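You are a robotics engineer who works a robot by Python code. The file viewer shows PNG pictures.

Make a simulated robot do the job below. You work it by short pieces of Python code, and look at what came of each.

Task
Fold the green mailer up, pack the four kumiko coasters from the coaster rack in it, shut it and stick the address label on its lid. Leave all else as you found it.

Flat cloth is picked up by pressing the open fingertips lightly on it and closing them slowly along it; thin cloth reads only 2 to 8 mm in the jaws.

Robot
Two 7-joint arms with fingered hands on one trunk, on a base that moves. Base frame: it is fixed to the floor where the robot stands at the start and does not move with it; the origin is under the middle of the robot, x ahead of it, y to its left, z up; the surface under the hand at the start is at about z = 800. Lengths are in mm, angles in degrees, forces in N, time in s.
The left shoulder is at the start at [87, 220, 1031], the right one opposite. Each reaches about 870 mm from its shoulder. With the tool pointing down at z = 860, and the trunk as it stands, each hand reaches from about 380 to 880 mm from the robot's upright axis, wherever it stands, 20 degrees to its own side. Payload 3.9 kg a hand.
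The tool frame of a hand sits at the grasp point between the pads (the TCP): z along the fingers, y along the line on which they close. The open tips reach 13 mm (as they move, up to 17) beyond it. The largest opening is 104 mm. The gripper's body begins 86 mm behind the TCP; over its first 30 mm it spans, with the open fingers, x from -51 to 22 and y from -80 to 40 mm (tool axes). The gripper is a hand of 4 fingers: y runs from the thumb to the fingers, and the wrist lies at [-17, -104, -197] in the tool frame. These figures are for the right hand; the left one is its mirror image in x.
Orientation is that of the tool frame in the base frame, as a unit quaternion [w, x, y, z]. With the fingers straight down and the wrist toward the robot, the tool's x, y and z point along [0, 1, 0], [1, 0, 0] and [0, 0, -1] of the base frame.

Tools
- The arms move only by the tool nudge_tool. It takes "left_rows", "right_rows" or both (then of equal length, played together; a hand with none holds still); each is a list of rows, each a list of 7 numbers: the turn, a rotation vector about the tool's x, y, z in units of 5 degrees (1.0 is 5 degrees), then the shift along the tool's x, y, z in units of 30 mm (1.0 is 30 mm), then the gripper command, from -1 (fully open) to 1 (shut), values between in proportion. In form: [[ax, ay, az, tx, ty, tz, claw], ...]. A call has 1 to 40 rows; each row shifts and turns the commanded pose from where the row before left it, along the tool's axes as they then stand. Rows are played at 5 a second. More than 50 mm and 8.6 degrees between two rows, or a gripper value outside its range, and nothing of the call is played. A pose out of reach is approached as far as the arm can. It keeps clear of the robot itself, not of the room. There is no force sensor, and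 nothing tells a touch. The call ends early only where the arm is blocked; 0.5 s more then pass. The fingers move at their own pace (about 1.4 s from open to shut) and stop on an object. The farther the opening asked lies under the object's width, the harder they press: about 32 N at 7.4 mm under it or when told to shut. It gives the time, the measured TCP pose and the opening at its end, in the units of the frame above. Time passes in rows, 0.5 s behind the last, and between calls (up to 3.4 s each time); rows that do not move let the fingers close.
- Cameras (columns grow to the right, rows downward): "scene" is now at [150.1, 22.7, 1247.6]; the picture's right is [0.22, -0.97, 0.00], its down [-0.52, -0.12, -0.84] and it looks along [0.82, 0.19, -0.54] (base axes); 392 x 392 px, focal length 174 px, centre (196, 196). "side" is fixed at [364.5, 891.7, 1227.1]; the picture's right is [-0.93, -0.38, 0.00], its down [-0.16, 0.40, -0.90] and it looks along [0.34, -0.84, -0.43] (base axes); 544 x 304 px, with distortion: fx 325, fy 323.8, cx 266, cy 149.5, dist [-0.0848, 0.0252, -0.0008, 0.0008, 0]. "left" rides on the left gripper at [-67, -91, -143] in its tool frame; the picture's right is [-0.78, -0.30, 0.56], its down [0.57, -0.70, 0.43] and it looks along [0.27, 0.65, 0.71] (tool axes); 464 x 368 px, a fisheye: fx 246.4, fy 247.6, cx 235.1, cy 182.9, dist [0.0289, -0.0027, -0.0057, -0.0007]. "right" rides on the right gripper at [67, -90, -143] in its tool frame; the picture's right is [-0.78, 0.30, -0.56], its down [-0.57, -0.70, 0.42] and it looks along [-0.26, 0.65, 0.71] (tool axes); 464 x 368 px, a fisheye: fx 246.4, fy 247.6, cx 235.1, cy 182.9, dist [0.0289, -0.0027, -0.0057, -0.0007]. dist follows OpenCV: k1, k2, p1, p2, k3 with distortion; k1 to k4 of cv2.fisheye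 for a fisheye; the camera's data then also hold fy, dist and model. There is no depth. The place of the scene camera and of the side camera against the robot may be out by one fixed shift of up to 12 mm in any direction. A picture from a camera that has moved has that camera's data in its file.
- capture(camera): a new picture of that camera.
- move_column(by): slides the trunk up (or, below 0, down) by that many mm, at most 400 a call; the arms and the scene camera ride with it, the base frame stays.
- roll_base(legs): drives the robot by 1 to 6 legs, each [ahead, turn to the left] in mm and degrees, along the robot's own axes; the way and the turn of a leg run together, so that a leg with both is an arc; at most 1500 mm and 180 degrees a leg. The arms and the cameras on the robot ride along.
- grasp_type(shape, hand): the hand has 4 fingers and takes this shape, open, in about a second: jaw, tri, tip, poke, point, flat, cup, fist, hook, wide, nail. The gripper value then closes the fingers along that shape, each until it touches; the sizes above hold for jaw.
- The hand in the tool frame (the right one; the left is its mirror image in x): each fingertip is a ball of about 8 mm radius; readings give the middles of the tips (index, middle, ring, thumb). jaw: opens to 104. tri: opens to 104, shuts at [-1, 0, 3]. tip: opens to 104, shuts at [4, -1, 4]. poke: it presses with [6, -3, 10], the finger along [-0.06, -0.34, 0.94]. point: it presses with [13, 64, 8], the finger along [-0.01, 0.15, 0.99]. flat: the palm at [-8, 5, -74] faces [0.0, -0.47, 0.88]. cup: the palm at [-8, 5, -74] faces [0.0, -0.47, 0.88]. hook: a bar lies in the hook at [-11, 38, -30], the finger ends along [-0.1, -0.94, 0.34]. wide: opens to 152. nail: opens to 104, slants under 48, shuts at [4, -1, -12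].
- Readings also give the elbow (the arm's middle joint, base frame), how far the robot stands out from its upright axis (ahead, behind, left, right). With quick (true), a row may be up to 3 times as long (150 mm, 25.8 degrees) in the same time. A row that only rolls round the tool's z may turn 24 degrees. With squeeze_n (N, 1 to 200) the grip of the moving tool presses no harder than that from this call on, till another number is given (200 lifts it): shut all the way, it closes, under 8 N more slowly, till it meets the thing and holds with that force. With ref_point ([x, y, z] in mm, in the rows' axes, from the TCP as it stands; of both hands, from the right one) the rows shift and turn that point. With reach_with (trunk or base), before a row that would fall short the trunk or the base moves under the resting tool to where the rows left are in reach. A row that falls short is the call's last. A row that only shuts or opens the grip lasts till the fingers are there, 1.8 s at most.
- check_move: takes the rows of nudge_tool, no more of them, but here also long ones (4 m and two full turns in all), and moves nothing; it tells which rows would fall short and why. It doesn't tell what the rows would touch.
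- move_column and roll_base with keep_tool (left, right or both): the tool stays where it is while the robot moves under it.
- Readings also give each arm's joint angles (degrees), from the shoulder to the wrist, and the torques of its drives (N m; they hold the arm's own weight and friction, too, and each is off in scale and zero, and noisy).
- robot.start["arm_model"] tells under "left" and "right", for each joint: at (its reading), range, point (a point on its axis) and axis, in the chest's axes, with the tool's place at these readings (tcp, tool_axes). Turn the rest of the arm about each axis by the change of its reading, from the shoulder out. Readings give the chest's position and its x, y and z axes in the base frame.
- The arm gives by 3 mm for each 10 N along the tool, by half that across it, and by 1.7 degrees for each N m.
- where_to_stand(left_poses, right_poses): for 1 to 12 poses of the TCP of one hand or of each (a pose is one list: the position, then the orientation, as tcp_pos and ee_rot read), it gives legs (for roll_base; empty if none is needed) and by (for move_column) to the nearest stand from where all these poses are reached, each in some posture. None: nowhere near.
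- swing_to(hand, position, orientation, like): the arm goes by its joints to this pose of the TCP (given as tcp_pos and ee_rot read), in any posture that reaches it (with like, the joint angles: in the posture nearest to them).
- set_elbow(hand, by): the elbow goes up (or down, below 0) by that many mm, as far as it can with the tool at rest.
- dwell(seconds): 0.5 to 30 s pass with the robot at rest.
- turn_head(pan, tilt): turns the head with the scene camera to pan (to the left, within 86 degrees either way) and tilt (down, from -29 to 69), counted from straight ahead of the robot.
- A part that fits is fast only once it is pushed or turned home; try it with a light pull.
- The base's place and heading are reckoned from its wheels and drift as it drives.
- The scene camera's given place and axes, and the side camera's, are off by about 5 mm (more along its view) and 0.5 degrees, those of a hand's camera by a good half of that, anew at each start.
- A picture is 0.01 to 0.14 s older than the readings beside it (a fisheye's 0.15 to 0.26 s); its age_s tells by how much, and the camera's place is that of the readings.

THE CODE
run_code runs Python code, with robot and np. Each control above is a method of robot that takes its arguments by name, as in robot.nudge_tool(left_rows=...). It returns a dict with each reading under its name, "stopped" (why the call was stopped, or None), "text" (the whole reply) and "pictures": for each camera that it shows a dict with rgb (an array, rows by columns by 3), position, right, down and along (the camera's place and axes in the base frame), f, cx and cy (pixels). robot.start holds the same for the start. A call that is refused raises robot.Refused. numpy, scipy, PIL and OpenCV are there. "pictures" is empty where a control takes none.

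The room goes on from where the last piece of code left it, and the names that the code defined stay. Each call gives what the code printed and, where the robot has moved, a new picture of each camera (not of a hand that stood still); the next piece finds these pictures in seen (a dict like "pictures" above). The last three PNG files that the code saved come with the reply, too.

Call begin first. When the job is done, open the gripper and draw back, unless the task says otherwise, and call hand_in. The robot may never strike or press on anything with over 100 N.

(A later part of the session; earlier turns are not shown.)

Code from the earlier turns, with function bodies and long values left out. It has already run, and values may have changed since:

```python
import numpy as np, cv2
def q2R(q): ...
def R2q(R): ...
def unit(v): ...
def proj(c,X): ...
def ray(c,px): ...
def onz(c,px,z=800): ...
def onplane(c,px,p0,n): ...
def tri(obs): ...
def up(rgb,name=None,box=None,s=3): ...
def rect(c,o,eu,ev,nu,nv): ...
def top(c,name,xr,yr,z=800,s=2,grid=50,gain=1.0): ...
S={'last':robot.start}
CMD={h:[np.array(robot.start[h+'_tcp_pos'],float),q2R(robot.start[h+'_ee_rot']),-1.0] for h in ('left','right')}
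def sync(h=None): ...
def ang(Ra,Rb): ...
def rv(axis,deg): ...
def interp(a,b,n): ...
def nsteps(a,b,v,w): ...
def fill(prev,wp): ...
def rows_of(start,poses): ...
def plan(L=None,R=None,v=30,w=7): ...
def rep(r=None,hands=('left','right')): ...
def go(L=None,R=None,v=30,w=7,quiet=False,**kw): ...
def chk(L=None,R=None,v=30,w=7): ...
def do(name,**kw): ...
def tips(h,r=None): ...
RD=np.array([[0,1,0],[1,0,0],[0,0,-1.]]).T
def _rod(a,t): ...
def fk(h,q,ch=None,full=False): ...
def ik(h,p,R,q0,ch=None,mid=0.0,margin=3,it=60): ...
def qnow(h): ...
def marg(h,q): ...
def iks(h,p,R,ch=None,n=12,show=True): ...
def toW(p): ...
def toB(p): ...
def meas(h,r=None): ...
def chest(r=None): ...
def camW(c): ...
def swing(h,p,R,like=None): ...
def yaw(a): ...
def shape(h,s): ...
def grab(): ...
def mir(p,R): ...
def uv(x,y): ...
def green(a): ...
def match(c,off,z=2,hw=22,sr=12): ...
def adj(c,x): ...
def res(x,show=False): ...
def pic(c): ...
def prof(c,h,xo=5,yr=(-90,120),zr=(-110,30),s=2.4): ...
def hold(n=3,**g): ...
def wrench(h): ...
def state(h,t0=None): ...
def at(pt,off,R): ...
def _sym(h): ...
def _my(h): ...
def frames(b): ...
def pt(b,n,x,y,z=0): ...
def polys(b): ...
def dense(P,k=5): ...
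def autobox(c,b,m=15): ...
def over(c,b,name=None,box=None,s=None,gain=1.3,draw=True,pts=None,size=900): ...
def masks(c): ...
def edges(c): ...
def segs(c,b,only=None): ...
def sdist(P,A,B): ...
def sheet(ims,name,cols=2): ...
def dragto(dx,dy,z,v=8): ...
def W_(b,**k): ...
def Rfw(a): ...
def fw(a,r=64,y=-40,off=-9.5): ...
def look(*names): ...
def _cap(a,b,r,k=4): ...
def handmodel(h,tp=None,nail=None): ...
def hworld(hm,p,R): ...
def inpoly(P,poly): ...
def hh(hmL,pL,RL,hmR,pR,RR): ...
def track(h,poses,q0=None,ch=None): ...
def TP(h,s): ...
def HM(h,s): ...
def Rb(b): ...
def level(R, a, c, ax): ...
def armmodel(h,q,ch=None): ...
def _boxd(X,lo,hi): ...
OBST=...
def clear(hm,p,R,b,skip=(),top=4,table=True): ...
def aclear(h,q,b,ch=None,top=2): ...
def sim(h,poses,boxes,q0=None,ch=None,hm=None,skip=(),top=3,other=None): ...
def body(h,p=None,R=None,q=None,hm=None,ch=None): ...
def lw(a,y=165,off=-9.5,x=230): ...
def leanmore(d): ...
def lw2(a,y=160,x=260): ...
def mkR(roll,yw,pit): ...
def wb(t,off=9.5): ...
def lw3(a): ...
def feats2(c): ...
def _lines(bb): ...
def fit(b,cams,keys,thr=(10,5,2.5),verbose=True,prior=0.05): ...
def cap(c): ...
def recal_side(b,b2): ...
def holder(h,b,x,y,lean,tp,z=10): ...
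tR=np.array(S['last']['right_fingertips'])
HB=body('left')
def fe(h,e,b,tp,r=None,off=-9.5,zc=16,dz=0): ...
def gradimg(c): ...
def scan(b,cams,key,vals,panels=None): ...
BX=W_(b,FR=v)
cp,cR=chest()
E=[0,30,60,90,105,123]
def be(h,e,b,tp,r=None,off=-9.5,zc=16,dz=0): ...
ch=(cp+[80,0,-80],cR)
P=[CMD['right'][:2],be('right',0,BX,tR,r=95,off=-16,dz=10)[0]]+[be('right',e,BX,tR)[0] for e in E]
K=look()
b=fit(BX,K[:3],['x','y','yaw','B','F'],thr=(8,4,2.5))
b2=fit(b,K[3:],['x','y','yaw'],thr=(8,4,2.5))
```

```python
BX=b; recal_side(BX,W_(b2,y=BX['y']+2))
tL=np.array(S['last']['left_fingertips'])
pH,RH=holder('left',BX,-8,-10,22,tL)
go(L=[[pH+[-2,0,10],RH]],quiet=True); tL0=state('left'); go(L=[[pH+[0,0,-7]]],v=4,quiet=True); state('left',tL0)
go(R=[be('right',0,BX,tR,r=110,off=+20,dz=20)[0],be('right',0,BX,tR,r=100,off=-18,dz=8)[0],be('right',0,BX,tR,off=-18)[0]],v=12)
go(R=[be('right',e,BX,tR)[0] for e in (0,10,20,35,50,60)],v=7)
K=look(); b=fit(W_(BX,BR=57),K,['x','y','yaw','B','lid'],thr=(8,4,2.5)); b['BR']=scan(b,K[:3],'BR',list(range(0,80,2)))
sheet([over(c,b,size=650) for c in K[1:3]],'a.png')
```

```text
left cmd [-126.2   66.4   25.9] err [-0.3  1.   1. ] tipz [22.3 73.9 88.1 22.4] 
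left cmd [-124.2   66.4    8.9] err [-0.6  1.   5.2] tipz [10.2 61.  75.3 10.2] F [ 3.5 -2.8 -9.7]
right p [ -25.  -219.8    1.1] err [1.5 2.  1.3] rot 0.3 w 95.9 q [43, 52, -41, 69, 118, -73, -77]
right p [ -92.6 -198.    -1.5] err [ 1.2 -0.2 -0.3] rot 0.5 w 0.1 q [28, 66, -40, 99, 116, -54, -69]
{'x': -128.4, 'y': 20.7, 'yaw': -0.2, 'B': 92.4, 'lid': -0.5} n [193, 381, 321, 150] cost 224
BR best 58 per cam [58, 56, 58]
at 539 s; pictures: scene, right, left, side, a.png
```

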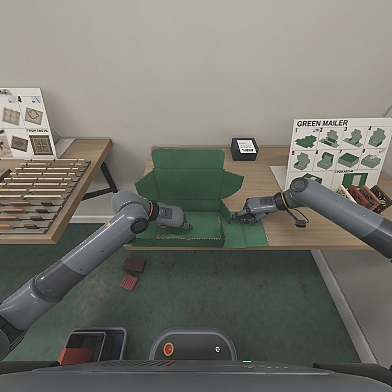

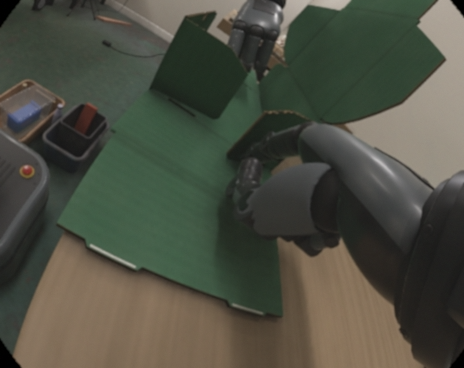

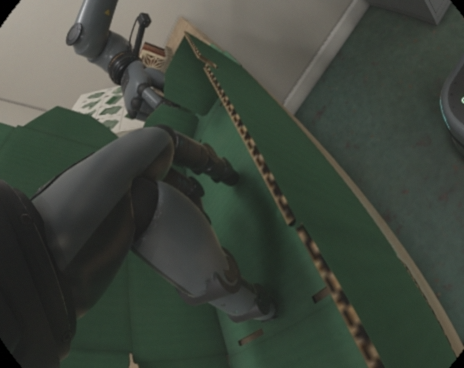

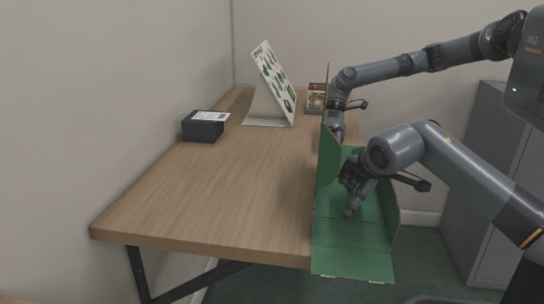

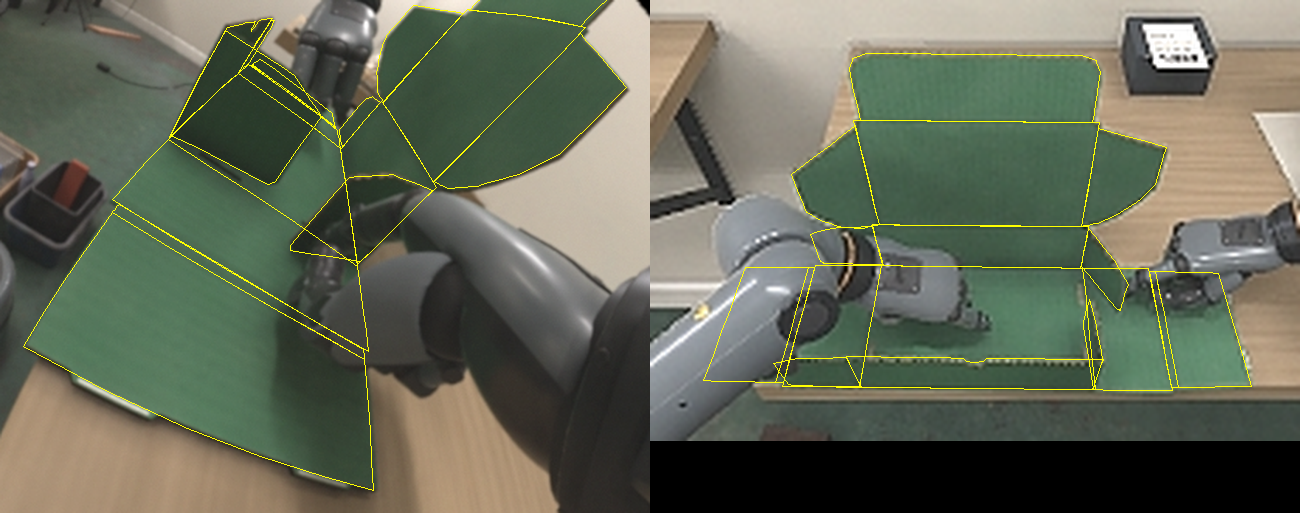

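```python
go(R=[be('right',e,BX,tR)[0] for e in (75,90,105,115,124)],v=7)
go(R=[be('right',e,BX,tR)[0] for e in (110,95,80,70)],v=10,quiet=True)
go(R=[[CMD['right'][0]+[-15,-45,25]]],v=15,quiet=True)
K=look(); b=fit(W_(BX,BR=94),K,['x','y','yaw','B','lid'],thr=(8,4,2.5)); b['BR']=scan(b,K[:3],'BR',list(range(70,120,1))); b['F']=scan(b,K[:3],'F',list(np.arange(78,95,0.5)),['F','FR','FL'])
sheet([over(c,b,size=650) for c in K],'a.png')
```

```text
right p [-112.5 -132.5   -1. ] err [-0.4  0.7  0.5] rot 0.3 w 96.0 q [27, 67, -46, 112, 102, -38, -48]
{'x': -129.1, 'y': 21.0, 'yaw': -0.4, 'B': 89.1, 'lid': 0.8} n [232, 363, 330, 135] cost 255
BR best 84 per cam [84, 80, 83]
F best 84.5 per cam [np.float64(84.5), np.float64(86.0), np.float64(83.0)]
at 552 s; pictures: scene, right, side, a.png
```

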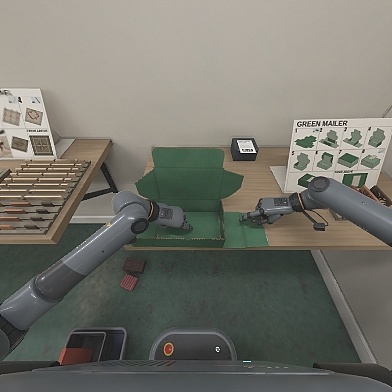

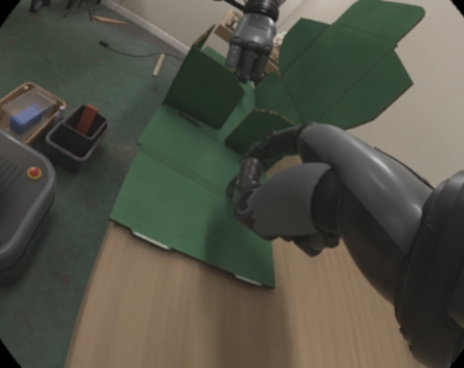

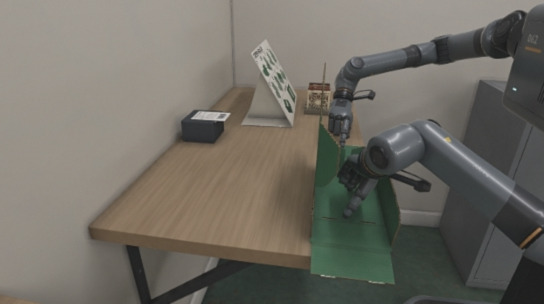

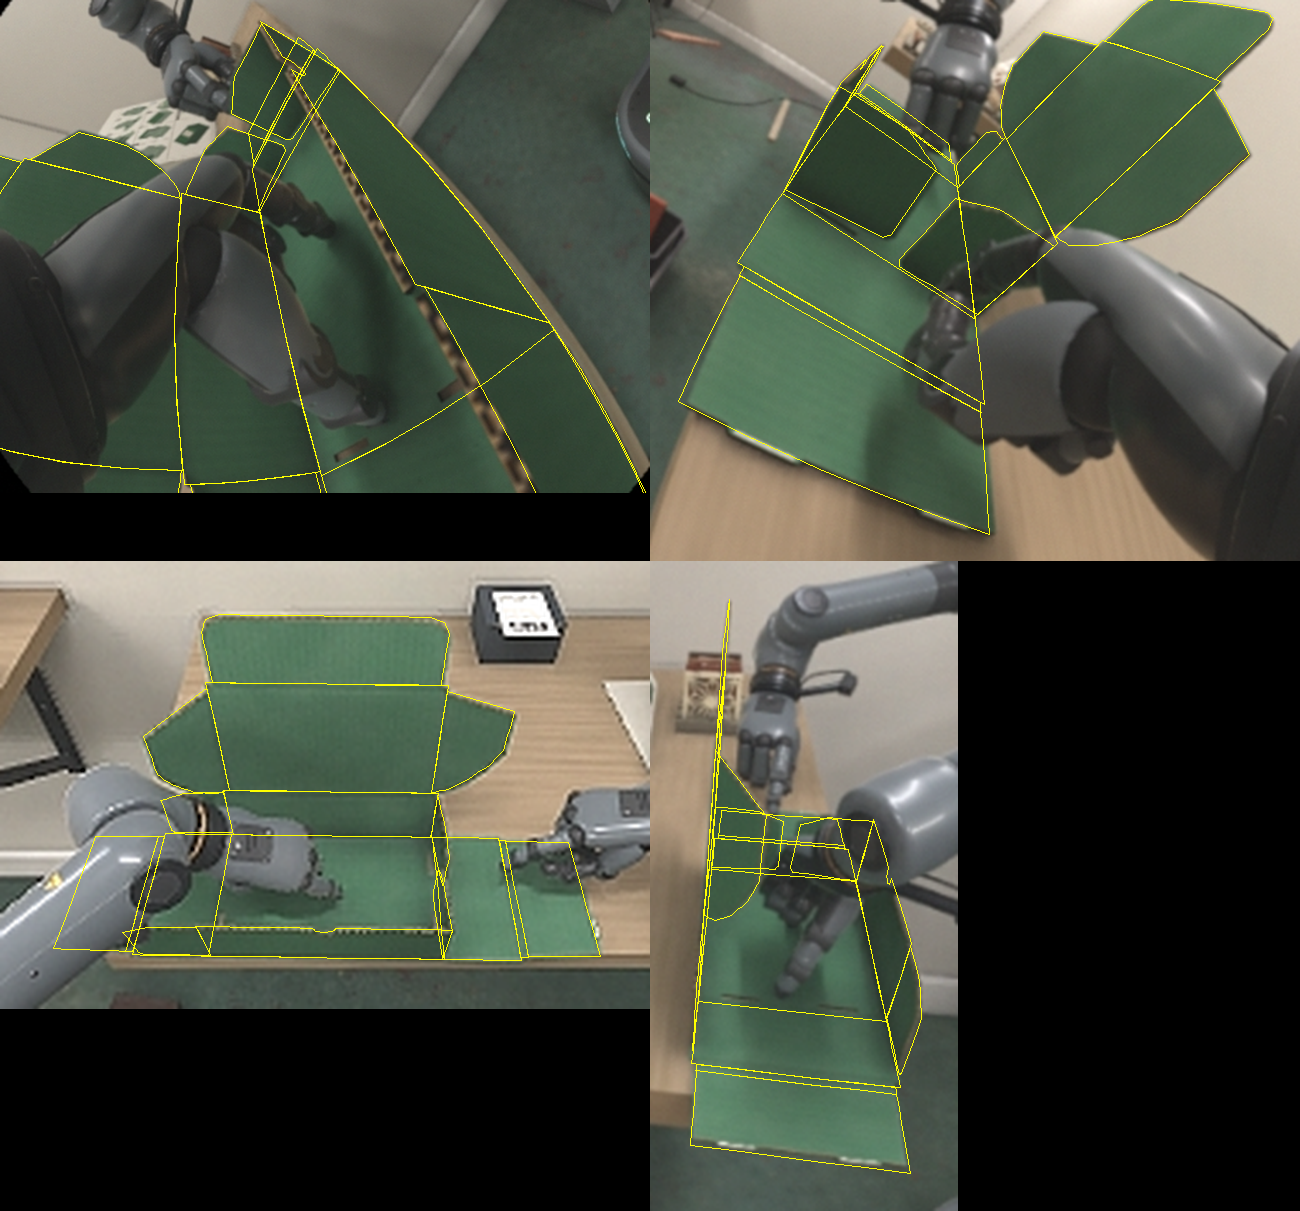

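```python
BX=W_(b,F=85.5)
E=[70,90,110,125,138]
tr=sim('right',[be('right',e,BX,tR)[0] for e in E[-2:]],[be('right',e,BX,tR)[1] for e in E[-2:]],other=body('left'),top=4,skip=[('t0','BR'),'table'])
go(R=[be('right',e,BX,tR)[0] for e in E],v=8)
K=look('left','right','scene'); scan(W_(BX,BR=130),K,'BR',list(range(100,150,1)))
go(R=[be('right',e,BX,tR)[0] for e in (125,110,95,80,70)],v=10,quiet=True)
go(R=[[CMD['right'][0]+[-15,-45,25]]],v=15,quiet=True)
K=look(); b=fit(W_(BX,BR=94),K,['x','y','yaw','B','lid'],thr=(8,4,2.5)); b['BR']=scan(b,K[:3],'BR',list(range(70,120,1))); b['FR']=scan(b,K[:3],'FR',list(range(70,120,1)))
sheet([over(c,b,size=650) for c in K[1:3]],'a.png')
```

```text
[25, 66, -43, 113, 99, -40, -47] m31  [('wr-WR', 99), ('fore-WR', 103)] [('f0-BR', 0), ('t0-floor', 4), ('t3-FR', 7), ('th-OR', 9)] ('f0', 'f0', 70)
  [24, 61, -41, 111, 94, -43, -45] m32  [('wr-WR', 85), ('fore-WR', 93)] [('f0-BR', 0), ('palm-WR', 3), ('t0-floor', 4), ('f2-WR', 8)] ('f0', 'f0', 62)
right p [-106.8 -118.5   -2.3] err [-0.4  1.2 -1. ] rot 0.3 w 96.0 q [29, 65, -48, 112, 99, -37, -45]
BR best 113 per cam [114, 146, 135]
{'x': -129.6, 'y': 20.9, 'yaw': -0.4, 'B': 88.2, 'lid': 1.4} n [240, 402, 350, 153] cost 238
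BR best 102 per cam [104, 94, 100]
FR best 92 per cam [92, 92, 92]
at 568 s; pictures: scene, right, left, side, a.png
```

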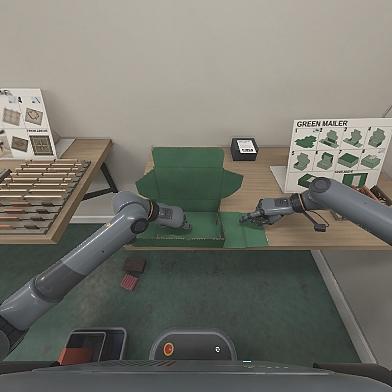

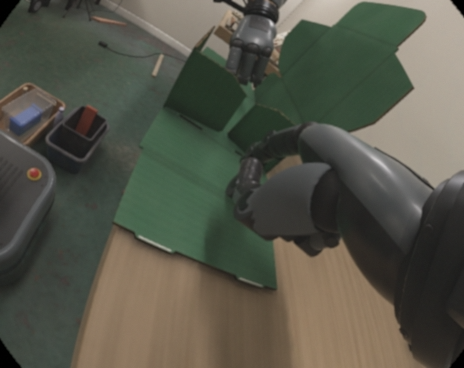

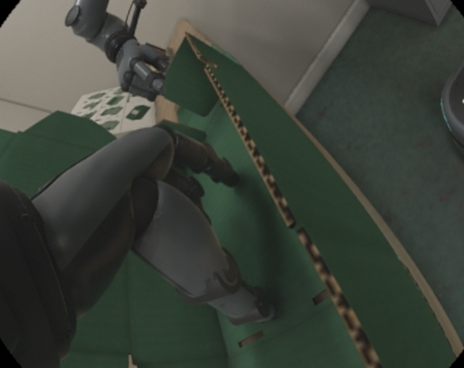

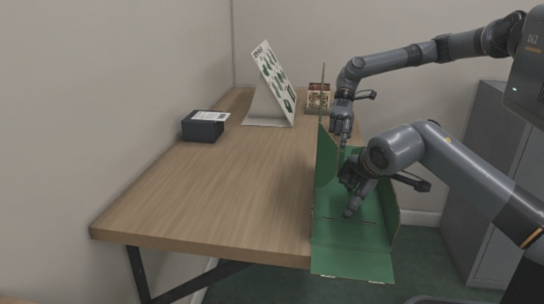

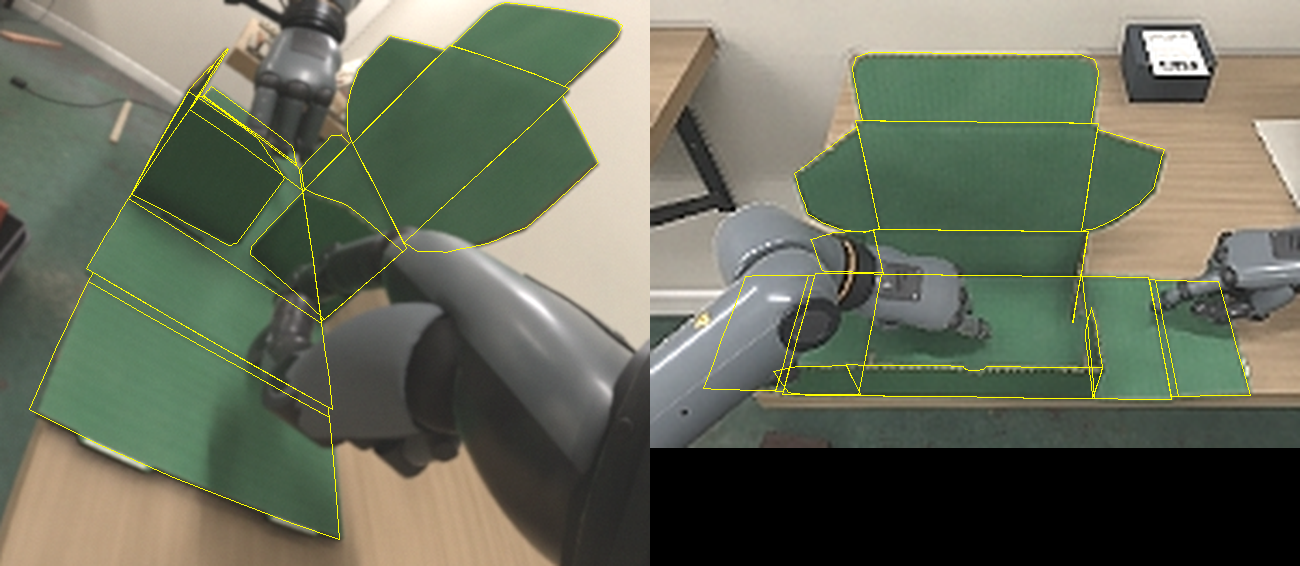

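```python
BX=W_(b,BR=98)
pm,Rm=meas('left')
go(L=[[pm+[-3,0,15]],[pm+[-25,5,70]],[pm+[-60,30,130]],[(-220,260,130),yaw(-50)@rv([0,1,0],-10)@RD]],R=[[CMD['right'][0]+[-30,-20,110]]],v=15)
shape('left','point'); shape('right','tip'); do('dwell',seconds=0.8); hold(4,left=-1,right=-0.45)
tL=np.array(S['last']['left_fingertips']); tR=np.array(S['last']['right_fingertips'])
pH,RH=holder('right',BX,-5,10,16,tR)
PH=[[pH+[-35,-40,140],RH],[pH+[-20,0,110],RH],[pH+[-10,0,50],RH],[pH,RH]]
trH=sim('right',PH,BX,skip=['floor','table'])
HB=body('right',pH,RH,trH[-1][0])
E=[0,30,60,90,105,126]
print('front ear'); tr=sim('left',[fe('left',e,BX,tL)[0] for e in E],[fe('left',e,BX,tL)[1] for e in E],other=HB,top=3,skip=[('t0','FL'),('f0','FL'),'table'])
b3=W_(BX,FL=93); E=[0,30,60,90,105,132]
print('back ear'); tr=sim('left',[be('left',e,b3,tL)[0] for e in E],[be('left',e,b3,tL)[1] for e in E],q0=tr[-1][0],other=HB,top=4,skip=[('t0','BL'),('f0','BL'),'table','OL','floor'])
```

```text
left p [-194.1  152.4  140.9] err [  25.9 -107.6   10.9] rot 29.8 w 104.1 q [4, -4, 1, 144, 40, -115, -55]
right p [-147.5 -250.6  133. ] err [ 0.4  2.8 -0.6] rot 0.4 w 96.0 q [16, 92, -20, 115, 137, -56, -68]
left point [[-12.5, 61.5, 2.1], [10.9, -7.7, -51.8], [29.5, -11.1, -56.1], [-20.6, 32.3, -27.0]]
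right tip [[11.7, 57.8, 3.0], [-10.7, -4.7, -46.3], [-30.1, -6.2, -54.9], [2.3, -54.3, 3.1]]
left w 0.0 [[-12.0, 59.7, 2.9], [10.7, -7.1, -56.0], [30.3, -10.1, -60.3], [-19.6, 30.4, -26.0]]
right w 74.4 [[11.2, 43.4, 3.5], [-10.8, -2.7, -45.0], [-30.4, -6.4, -54.2], [0.1, -47.0, 2.3]]
  [22, 39, -22, 136, 65, -84, -31] m7  [('wr-T', 121), ('wr-lid', 144)] [('t3-FR', 67), ('th-FR', 74), ('t0-F', 77)] 
  [26, 38, -32, 130, 59, -77, -29] m13  [('wr-T', 82), ('wr-lid', 102)] [('t3-FR', 53), ('t3-BR', 57), ('th-FR', 59)] 
  [24, 39, -39, 125, 56, -68, -34] m18  [('wr-WR', 68), ('wr-lid', 70)] [('t3-BR', 20), ('th-BR', 22), ('t3-FR', 26)] 
  [24, 40, -43, 119, 55, -61, -37] m25  [('wr-WR', 51), ('wr-lid', 59)] [('t3-BR', 18), ('th-BR', 19), ('th-FR', 26)] 
front ear
  [-34, -6, 8, 141, 45, -77, -52] m3 UNREACH 17 2 [('wr-IL', 179), ('wr-FL', 180)] [('t0-OL', 9), ('f0-OL', 18), ('t0-SL', 20)] ('f0', 'f0', 154)
  [-25, 15, 9, 134, 60, -74, -48] m9  [('wr-IL', 152), ('wr-table2', 176)] [('t0-OL', 7), ('f0-OL', 16), ('f2-IL', 20)] ('f0', 'f0', 140)
  [-15, 32, 4, 125, 74, -69, -49] m18  [('wr-IL', 127), ('wr-table2', 152)] [('t0-OL', 7), ('th-OL', 14), ('th-SL', 14)] ('f0', 'f0', 117)
  [-4, 43, -5, 117, 86, -68, -55] m26  [('wr-IL', 115), ('fore-WL', 142)] [('t0-OL', 7), ('t0-floor', 8), ('th-OL', 14)] ('f0', 'f0', 89)
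  [2, 47, -11, 113, 91, -68, -58] m30  [('wr-IL', 109), ('fore-WL', 118)] [('t0-floor', 7), ('t0-OL', 9), ('th-OL', 14)] ('f0', 'f0', 73)
  [9, 48, -17, 109, 96, -69, -62] m34  [('fore-WL', 87), ('wr-WL', 95)] [('t0-floor', 7), ('th-OL', 14), ('f0-floor', 16)] ('f0', 'f0', 51)
back ear
  [37, 48, -27, 69, 108, -82, -77] m32  [('wr-strips', 117), ('wr-table2', 131)] [('t3-BL', 15), ('th-IL', 17), ('t0-SL', 19), ('th-BL', 23)] ('f0', 'f0', 171)
  [26, 52, -22, 83, 107, -77, -73] m37  [('wr-strips', 120), ('wr-table2', 134)] [('th-IL', 15), ('t0-SL', 19), ('t3-BL', 20), ('f1-IL', 21)] ('f0', 'f0', 151)
  [17, 53, -18, 96, 103, -71, -68] m43  [('fore-WL', 115), ('wr-IL', 132)] [('th-IL', 14), ('th-SL', 14), ('f1-IL', 21), ('f2-IL', 21)] ('f0', 'f0', 124)
  [12, 52, -18, 104, 98, -66, -60] m39  [('fore-WL', 95), ('wr-WL', 118)] [('t0-FL', 19), ('f0-FL', 20), ('f2-SL', 21), ('f1-SL', 21)] ('f0', 'f0', 94)
  [11, 52, -19, 107, 94, -63, -57] m36  [('fore-WL', 86), ('wr-WL', 105)] [('t0-FL', 14), ('f0-FL', 15), ('f2-WL', 17), ('palm-WL', 17)] ('f0', 'f0', 79)
  [12, 50, -22, 110, 89, -60, -50] m34  [('fore-WL', 66), ('wr-WL', 77)] [('palm-WL', -4), ('f2-WL', -2), ('t3-FL', 5), ('th-FL', 6)] ('f0', 'f0', 56)
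at 581 s; pictures: scene, right, left, side
```

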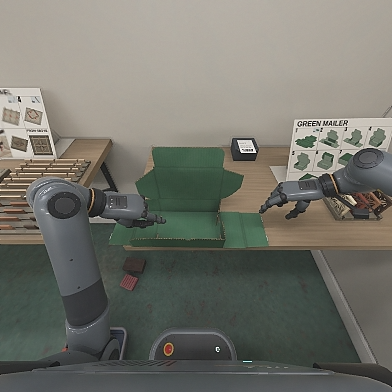

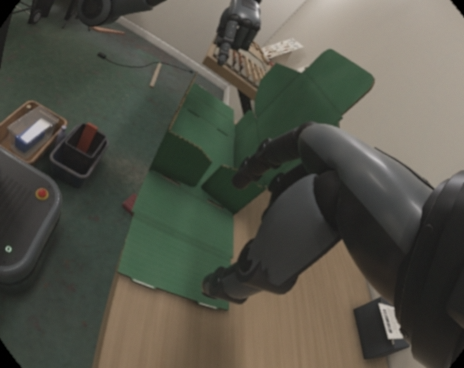

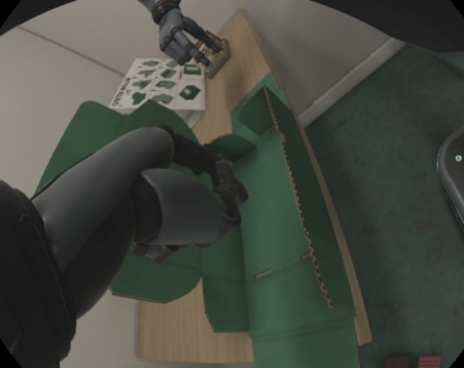

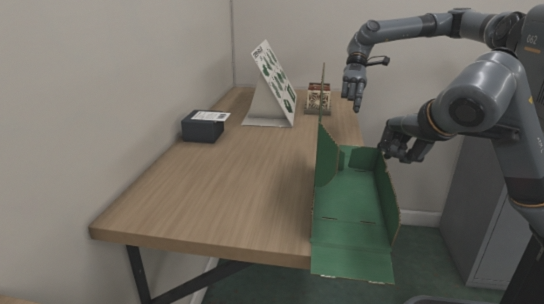

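```python
lib11=r'''
def go(L=None,R=None,v=30,w=7,quiet=False,**kw):
    out=plan(L,R,v,w); n=len(next(iter(out.values())))
    for i in range(0,n,40):
        args={h+'_rows':rows_of(CMD[h],out[h][i:i+40]) for h in out}
        r=robot.nudge_tool(**args,**kw); S['last']=r
        for h in out: CMD[h]=list(out[h][i:i+40][-1])
        head=r['text'].split('time_s')[0].strip()
        bad=any(np.linalg.norm(meas(h)[0]-CMD[h][0])>25 or ang(meas(h)[1],CMD[h][1])>8 for h in out)
        if r.get('stopped') or bad or 'short' in r['text']:
            rep(r,out.keys()); print('!!',head,[l for l in r['text'].split('\n') if 'short' in l or 'reach' in l or 'limit' in l])
            for h in out: sync(h)
            raise RuntimeError('move ended early')
        if head: print('note:',head)
    if not quiet: rep(r,out.keys())
    return True
def elbow(h,z):
    do('set_elbow',hand=h,by=float(z-toW(S['last'][h+'_elbow'])[2])); rep(None,[h])
'''
open('lib11.py','w').write(lib11); exec(lib11)
sync('left'); print(toW(S['last']['left_elbow']))
go(L=[[CMD['left'][0]+[5,20,0]]])
elbow('left',230)
```

```text
[-496.4383784   206.57103961   79.5       ]
left p [-189.3  171.9  141.3] err [-0.2 -0.5  0.4] rot 0.1 w 0.0 q [4, 0, 5, 143, 46, -114, -54]
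left p [-188.5  172.9  141.4] err [0.5 0.5 0.5] rot 0.3 w 0.0 q [1, 17, 3, 144, 58, -102, -46]
at 583 s; pictures: scene, left, side
```

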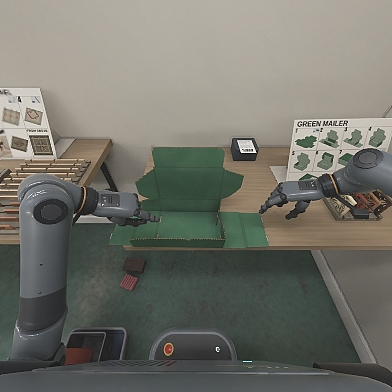

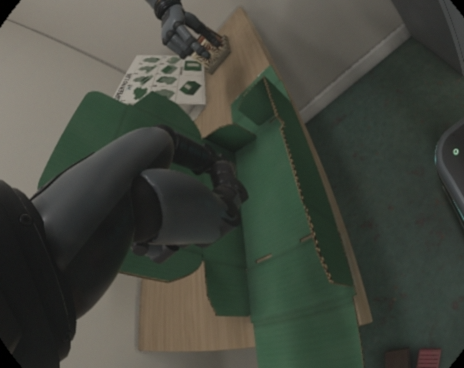

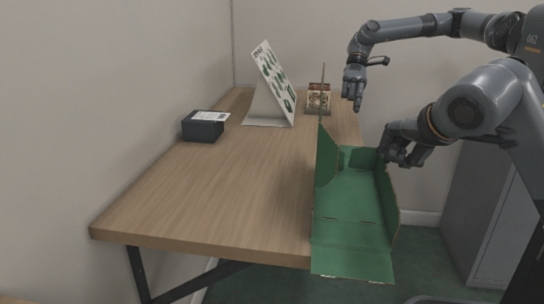

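```python
def fe(h,e,b,tp,r=None,off=-9.5,zc=16,dz=0):
    s=1 if h=='left' else -1; n='FL' if s>0 else 'FR'
    r=r or np.interp(e,[0,95,125],[61,57,63]); bb=W_(b,F=88,**{n:e}); R=Rb(b)@yaw(-s*np.interp(e,[0,125],[62,85]))@rv([0,1,0],-17)@RD
    return [at(pt(bb,n,-77.3-zc,s*(118+r),off)+[0,0,dz],tp[0],R),R],bb
P=[[np.array([-170,250,130.]),yaw(-75)@rv([0,1,0],-10)@RD],fe('left',0,BX,tL,r=75,off=-25,dz=90)[0],fe('left',0,BX,tL,off=-22)[0]]
E=[0,30,60,90,105,126]
tr=sim('left',P+[fe('left',e,BX,tL)[0] for e in E],[BX]*3+[fe('left',e,BX,tL)[1] for e in E],other=HB,top=3,skip=[('t0','FL'),'table'])
chk(L=P+[fe('left',e,BX,tL)[0] for e in E]); chk(R=PH)
```

```text
[-1, 63, 6, 126, 102, -75, -44] m18  [('wr-WL', 200), ('fore-WL', 214)] [('f2-WL', 56), ('palm-WL', 62), ('f1-WL', 68)] ('t0', 'f0', 153)
  [-43, 75, 26, 137, 116, -46, -55] m7  [('wr-strips', 219), ('wr-table2', 225)] [('f0-FL', 47), ('t0-F', 74), ('f1-FL', 74)] ('t0', 'f0', 181)
  [-31, 74, 2, 130, 108, -37, -61] m13  [('wr-table2', 156), ('wr-IL', 161)] [('f0-FL', 10), ('t0-OL', 18), ('f0-OL', 24)] ('f0', 'f0', 161)
  [-28, 69, 1, 129, 104, -42, -58] m14  [('wr-table2', 150), ('wr-IL', 156)] [('f0-FL', -1), ('t0-OL', 9), ('f0-OL', 17)] ('f0', 'f0', 155)
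  [-15, 62, -3, 121, 101, -54, -59] m22  [('wr-strips', 132), ('wr-table2', 134)] [('f0-FL', -1), ('t0-OL', 7), ('th-IL', 15)] ('f0', 'f0', 141)
  [-5, 57, -8, 116, 99, -61, -60] m28  [('wr-IL', 130), ('wr-strips', 131)] [('f0-FL', 0), ('t0-OL', 8), ('th-SL', 15)] ('f0', 'f0', 117)
  [3, 53, -13, 112, 98, -65, -61] m32  [('wr-IL', 117), ('fore-WL', 127)] [('f0-FL', 0), ('t0-OL', 9), ('t0-floor', 10)] ('f0', 'f0', 89)
  [7, 52, -15, 110, 98, -67, -62] m33  [('fore-WL', 110), ('wr-IL', 111)] [('f0-FL', 1), ('t0-floor', 9), ('t0-OL', 11)] ('f0', 'f0', 73)
  [10, 51, -19, 110, 98, -68, -62] m34  [('fore-WL', 88), ('wr-WL', 95)] [('f0-FL', 1), ('t0-floor', 9), ('th-OL', 16)] ('f0', 'f0', 50)
every row is in reach
left fingertips at the last pose, as now bent (base frame): [[394.0, 279.0, 818.0], [394.0, 363.0, 856.0], [411.0, 372.0, 859.0], [377.0, 312.0, 838.0]]
every row is in reach
right fingertips at the last pose, as now bent (base frame): [[428.0, 207.0, 811.0], [446.0, 160.0, 862.0], [462.0, 159.0, 876.0], [457.0, 120.0, 811.0]]
at 583 s; pictures: scene, side
```

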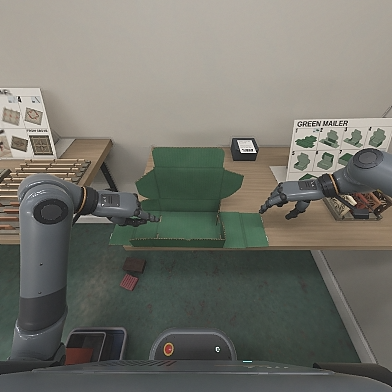

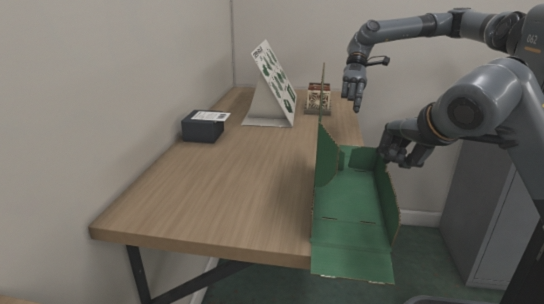

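```python
go(L=P[:1],v=20)
go(R=PH[:3]+[[pH+[-2,0,10],RH]],v=20); tR0=state('right'); go(R=[[pH+[0,0,-7]]],v=4,quiet=True); state('right',tR0)
go(L=P[1:],v=15)
go(L=[fe('left',e,BX,tL)[0] for e in (0,10,20,35,55)],v=7)
K=look(); b=fit(W_(BX,FL=52),K,['x','y','yaw','B','lid'],thr=(8,4,2.5)); b['FL']=scan(b,K[:3],'FL',list(range(0,80,2)))
sheet([over(c,b,size=650) for c in K],'a.png')
```

```text
left p [-169.9  249.7  131.2] err [ 0.1 -0.3  1.2] rot 0.3 w 0.0 q [4, 37, 13, 126, 86, -98, -42]
right p [-125.4  -11.1   25.8] err [1.  1.6 0.1] rot 0.2 w 74.3 q [41, 54, -62, 122, 61, -45, -25]
right cmd [-126.4  -12.7   25.7] err [1.  1.6 0.1] tipz [21.2 71.9 86.  21.5] 
right cmd [-124.4  -12.7    8.7] err [0.7 1.5 7.9] tipz [11.9 62.7 76.9 12.4] F [  4.3   1.5 -14.1]
left p [-246.3  257.2   -0.1] err [-1.7 -0.2 -1.9] rot 0.4 w 0.0 q [-24, 22, 14, 131, 76, -82, -59]
left p [-170.   240.2    4. ] err [-0.1  0.8 -0.1] rot 0.4 w 95.9 q [-6, 27, 8, 116, 79, -86, -61]
{'x': -128.8, 'y': 21.3, 'yaw': -0.2, 'B': 83.9, 'lid': 8.2} n [405, 218, 324, 149] cost 278
FL best 58 per cam [54, 4, 42]
at 598 s; pictures: scene, right, left, side, a.png
```

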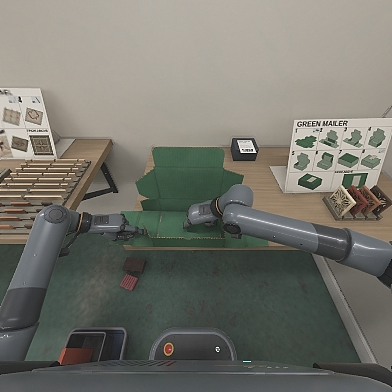

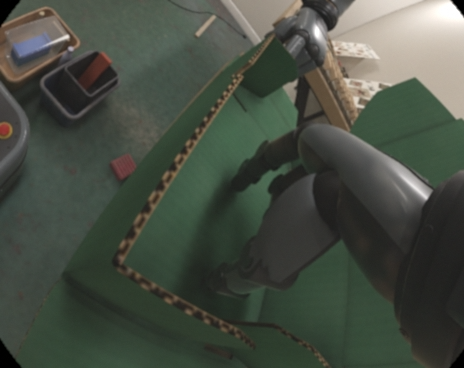

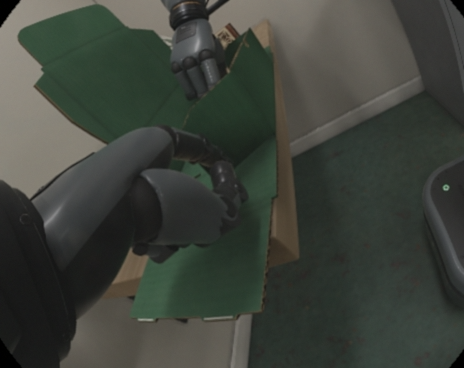

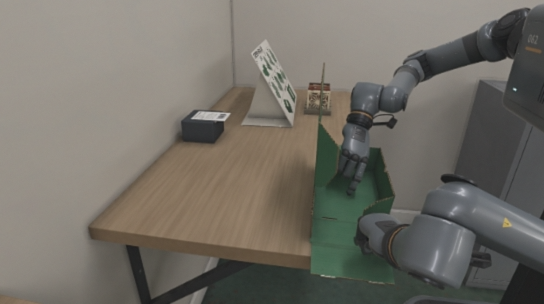

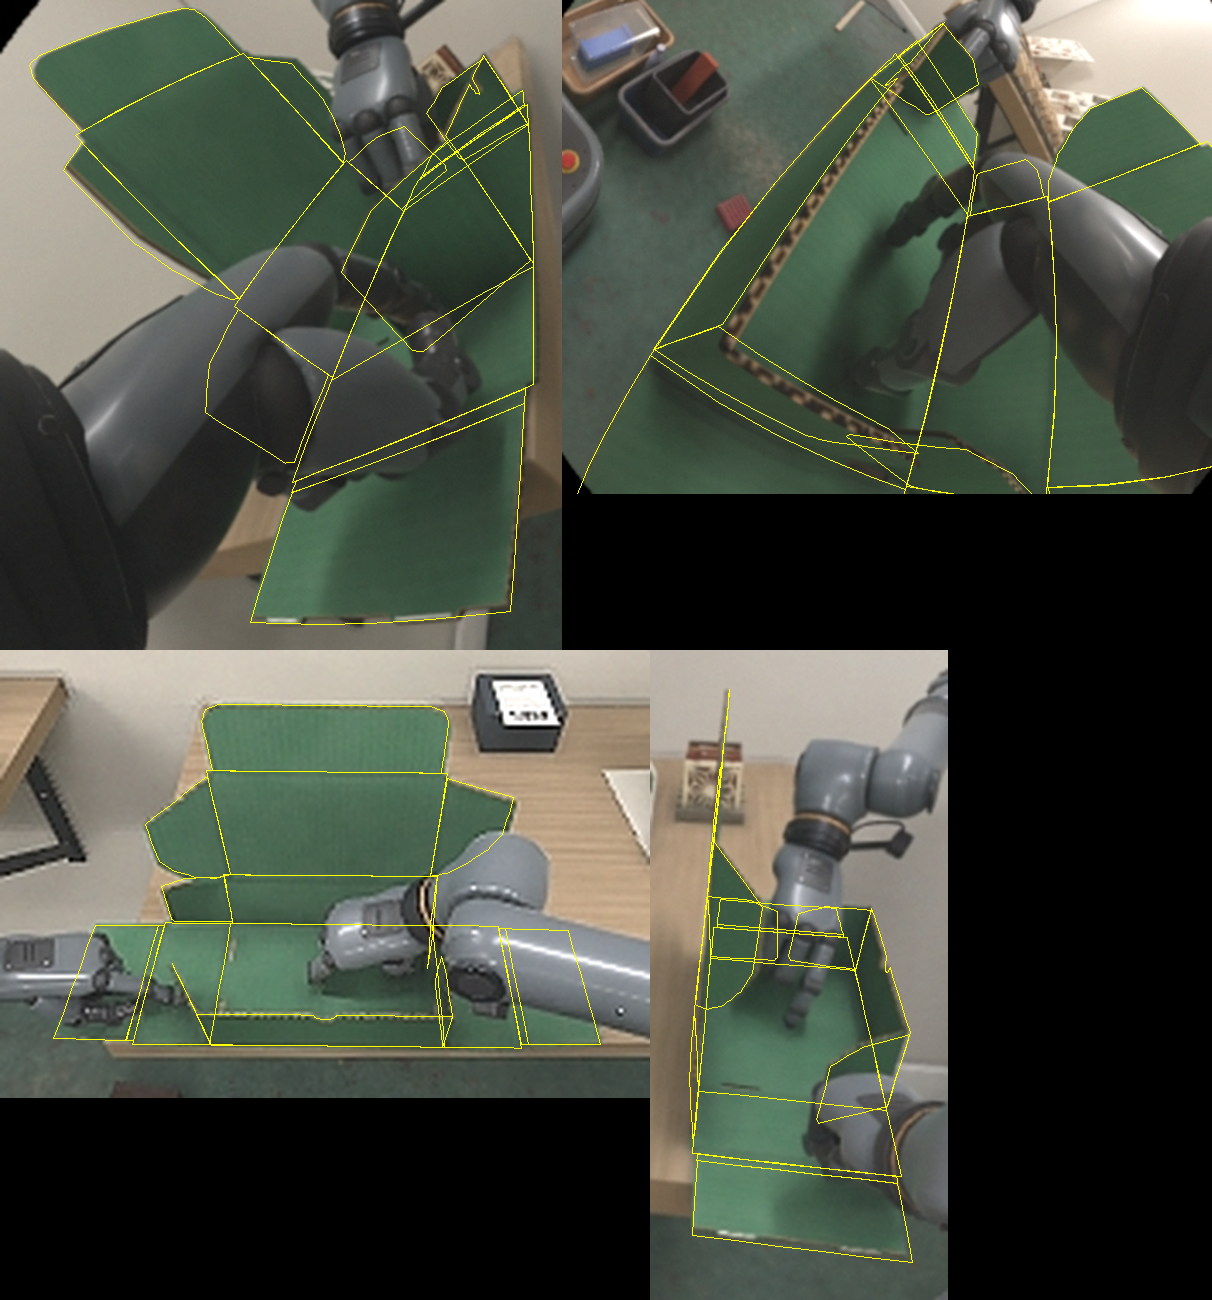

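```python
go(L=[fe('left',e,BX,tL)[0] for e in (70,85,100,115,127)],v=7)
go(L=[fe('left',e,BX,tL)[0] for e in (110,95,80,70)],v=10,quiet=True)
go(L=[[CMD['left'][0]+[20,45,25]]],v=15,quiet=True)
K=look(); b=fit(W_(BX,FL=94),K,['x','y','yaw'],thr=(8,4,2.5)); b['FL']=scan(b,K[:3],'FL',list(range(70,120,1)))
sheet([over(c,b,size=650) for c in K],'a.png')
def be(h,e,b,tp,r=None,off=-9.5,zc=16,dz=0):
    s=1 if h=='left' else -1; n='BL' if s>0 else 'BR'
    r=r or np.interp(e,[0,95,125],[62,57,63]); bb=W_(b,B=90,**{n:e})
    R=Rb(b)@rv([0,1,0],np.interp(e,[0,60,130],[5,0,-6]))@yaw(-s*np.interp(e,[0,40,125],[86,84,72]))@rv([0,1,0],-17)@RD
    return [at(pt(bb,n,77.3+zc,s*(118+r),off)+[0,0,dz],tp[0],R),R],bb
E=[0,30,60,90,105,120,133]
tr=sim('left',[be('left',e,b,tL)[0] for e in E],[be('left',e,b,tL)[1] for e in E],other=body('right'),top=4,skip=[('t0','BL'),('f0','BL'),'table'])
```

```text
left p [-146.3  167.2    4.2] err [-2.7 -0.2 -0.4] rot 0.3 w 0.0 q [5, 26, -2, 110, 79, -89, -63]
{'x': -131.7, 'y': 23.8, 'yaw': -1.0} n [303, 189, 323, 147] cost 226
FL best 91 per cam [91, 90, 90]
  [38, 47, -26, 64, 109, -84, -80] m30  [('wr-strips', 107), ('wr-table2', 121)] [('t0-OL', 12), ('th-IL', 15), ('t3-BL', 16), ('f0-OL', 21)] ('t0', 'f0', 169)
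  [27, 51, -22, 80, 108, -79, -76] m36  [('wr-strips', 111), ('wr-table2', 124)] [('t0-OL', 11), ('th-IL', 14), ('f1-IL', 19), ('f0-OL', 20)] ('f0', 'f0', 150)
  [17, 52, -17, 94, 104, -73, -70] m42  [('fore-WL', 121), ('wr-strips', 125)] [('t0-OL', 11), ('th-IL', 14), ('th-SL', 14), ('th-OL', 15)] ('f0', 'f0', 123)
  [10, 51, -15, 104, 98, -65, -64] m39  [('fore-WL', 105), ('wr-IL', 114)] [('t0-OL', 11), ('t0-floor', 11), ('th-OL', 13), ('t0-FL', 17)] ('f0', 'f0', 92)
  [7, 50, -15, 108, 94, -62, -61] m35  [('fore-WL', 100), ('wr-IL', 107)] [('t0-floor', 11), ('f0-FL', 11), ('th-OL', 12), ('t0-OL', 14)] ('f0', 'f0', 77)
  [6, 48, -16, 112, 89, -58, -58] m32  [('fore-WL', 94), ('wr-IL', 101)] [('t3-FL', 3), ('f0-FL', 8), ('palm-WL', 9), ('th-FL', 10)] ('f0', 'f0', 61)
  [6, 47, -17, 112, 87, -56, -56] m31  [('fore-WL', 86), ('wr-WL', 92)] [('palm-WL', 0), ('th-FL', 2), ('t3-FL', 2), ('f2-WL', 5)] ('f0', 'f0', 52)
at 605 s; pictures: scene, left, side, a.png
```

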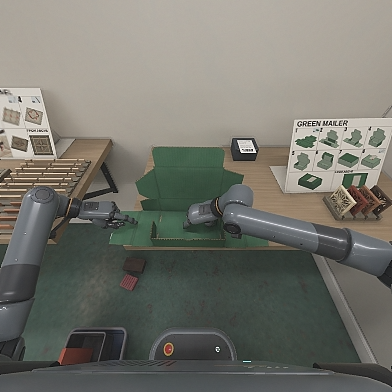

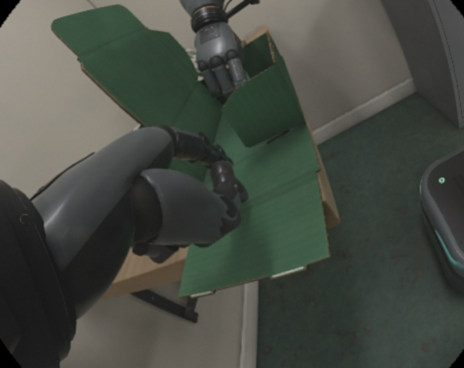

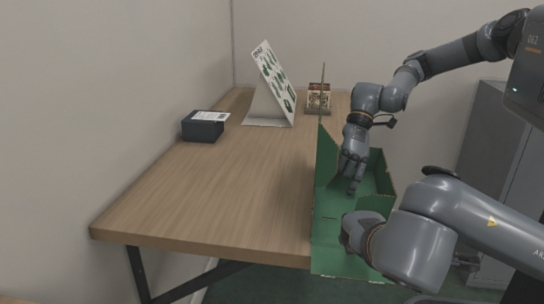

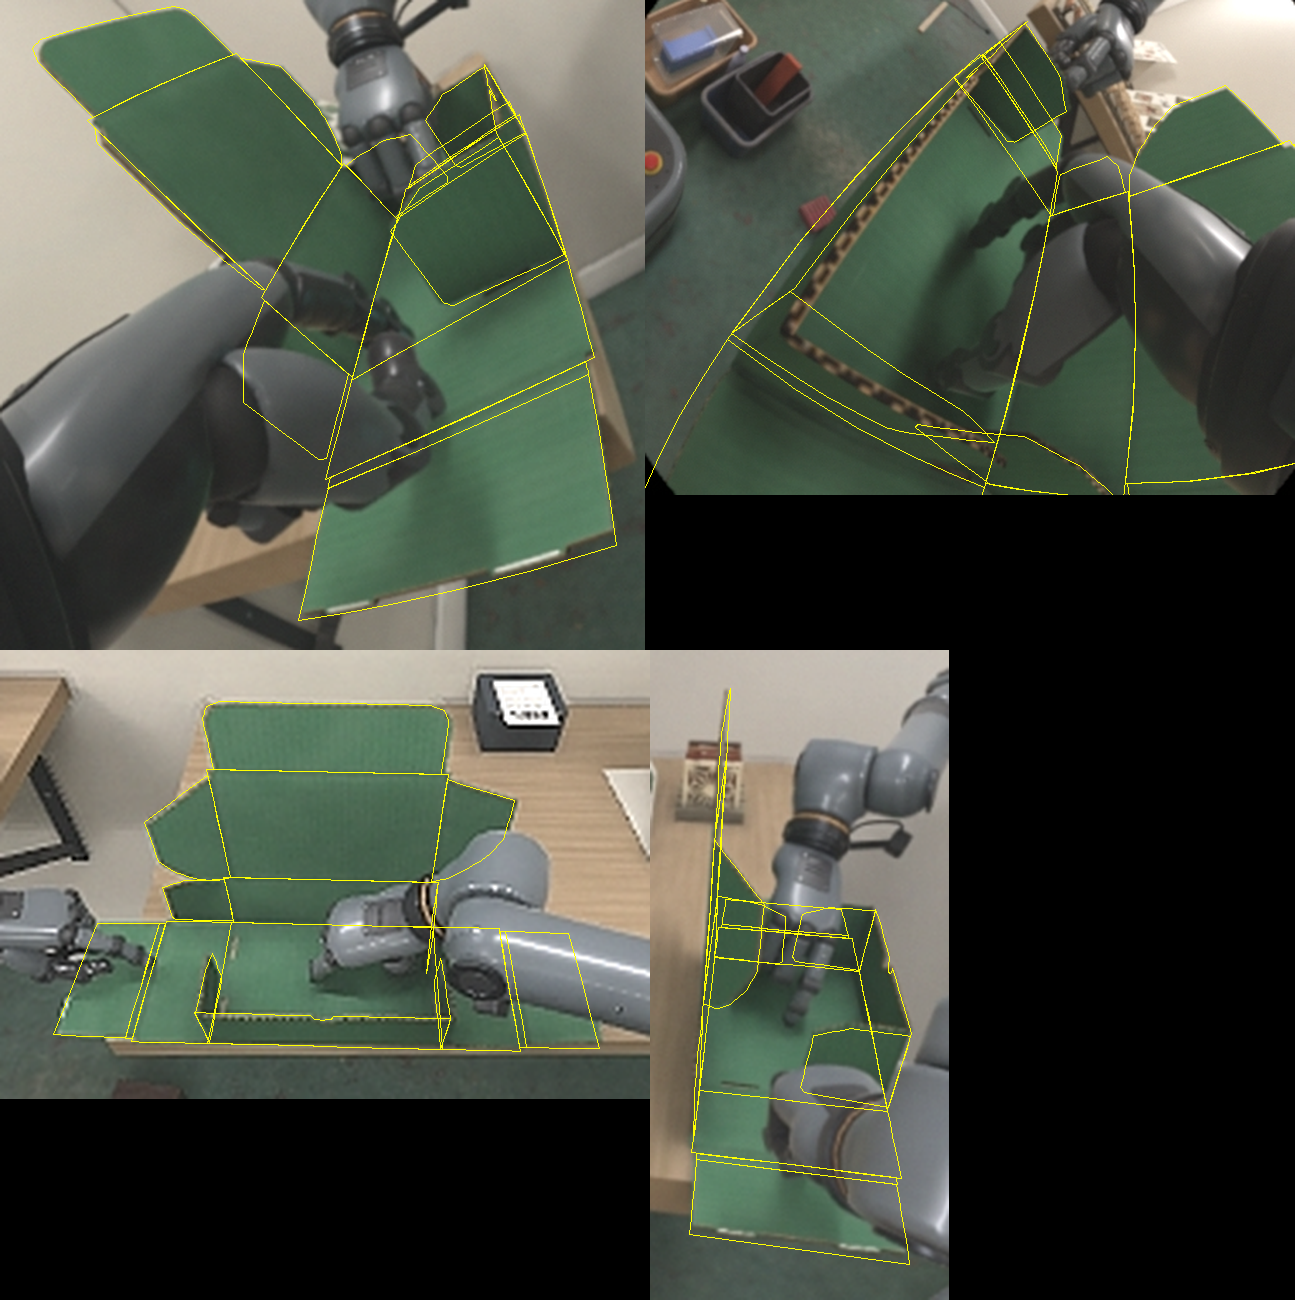

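```python
BX=W_(BX,x=-129,y=21.2,yaw=-0.3,FL=92)
go(L=[be('left',0,BX,tL,r=105,off=+20,dz=20)[0],be('left',0,BX,tL,r=98,off=-18,dz=8)[0],be('left',0,BX,tL,off=-18)[0]],v=12)
go(L=[be('left',e,BX,tL)[0] for e in (0,10,20,35,50,60)],v=7)
K=look('left','right','scene'); scan(W_(BX,BL=55),K,'BL',list(range(0,80,2)))
im0=over(K[0],W_(BX,BL=58),size=600)
go(L=[be('left',e,BX,tL)[0] for e in (75,90,105,120,131)],v=7)
go(L=[be('left',e,BX,tL)[0] for e in (120,105,90,75)],v=10,quiet=True)
go(L=[[CMD['left'][0]+[-15,50,25]]],v=15,quiet=True)
K=look(); b=fit(W_(BX,BL=94),K,['x','y','yaw','B','WL','F'],thr=(5,2.5)); b['BL']=scan(b,K[:3],'BL',list(range(70,120,1)))
sheet([im0]+[over(c,b,size=600) for c in K[:3]],'a.png')
```

```text
left p [-27.1 258.5   1.2] err [-1.3 -0.8 -0.8] rot 0.3 w 96.2 q [34, 30, -1, 64, 83, -97, -78]
left p [-93.7 236.4   2. ] err [ 0.1  0.6 -0.6] rot 0.3 w 96.2 q [13, 29, 3, 95, 82, -92, -68]
BL best 64 per cam [64, 10, 64]
left p [-110.9  163.3    1.9] err [-1.2 -0.4 -0.1] rot 0.5 w 96.2 q [2, 22, -3, 112, 69, -78, -60]
{'x': -131.8, 'y': 23.6, 'yaw': -1.3, 'B': 89.7, 'WL': 31.9, 'F': 84.5} n [178, 270, 279, 150] cost 190
BL best 93 per cam [92, 97, 93]
at 620 s; pictures: scene, left, side, a.png
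```

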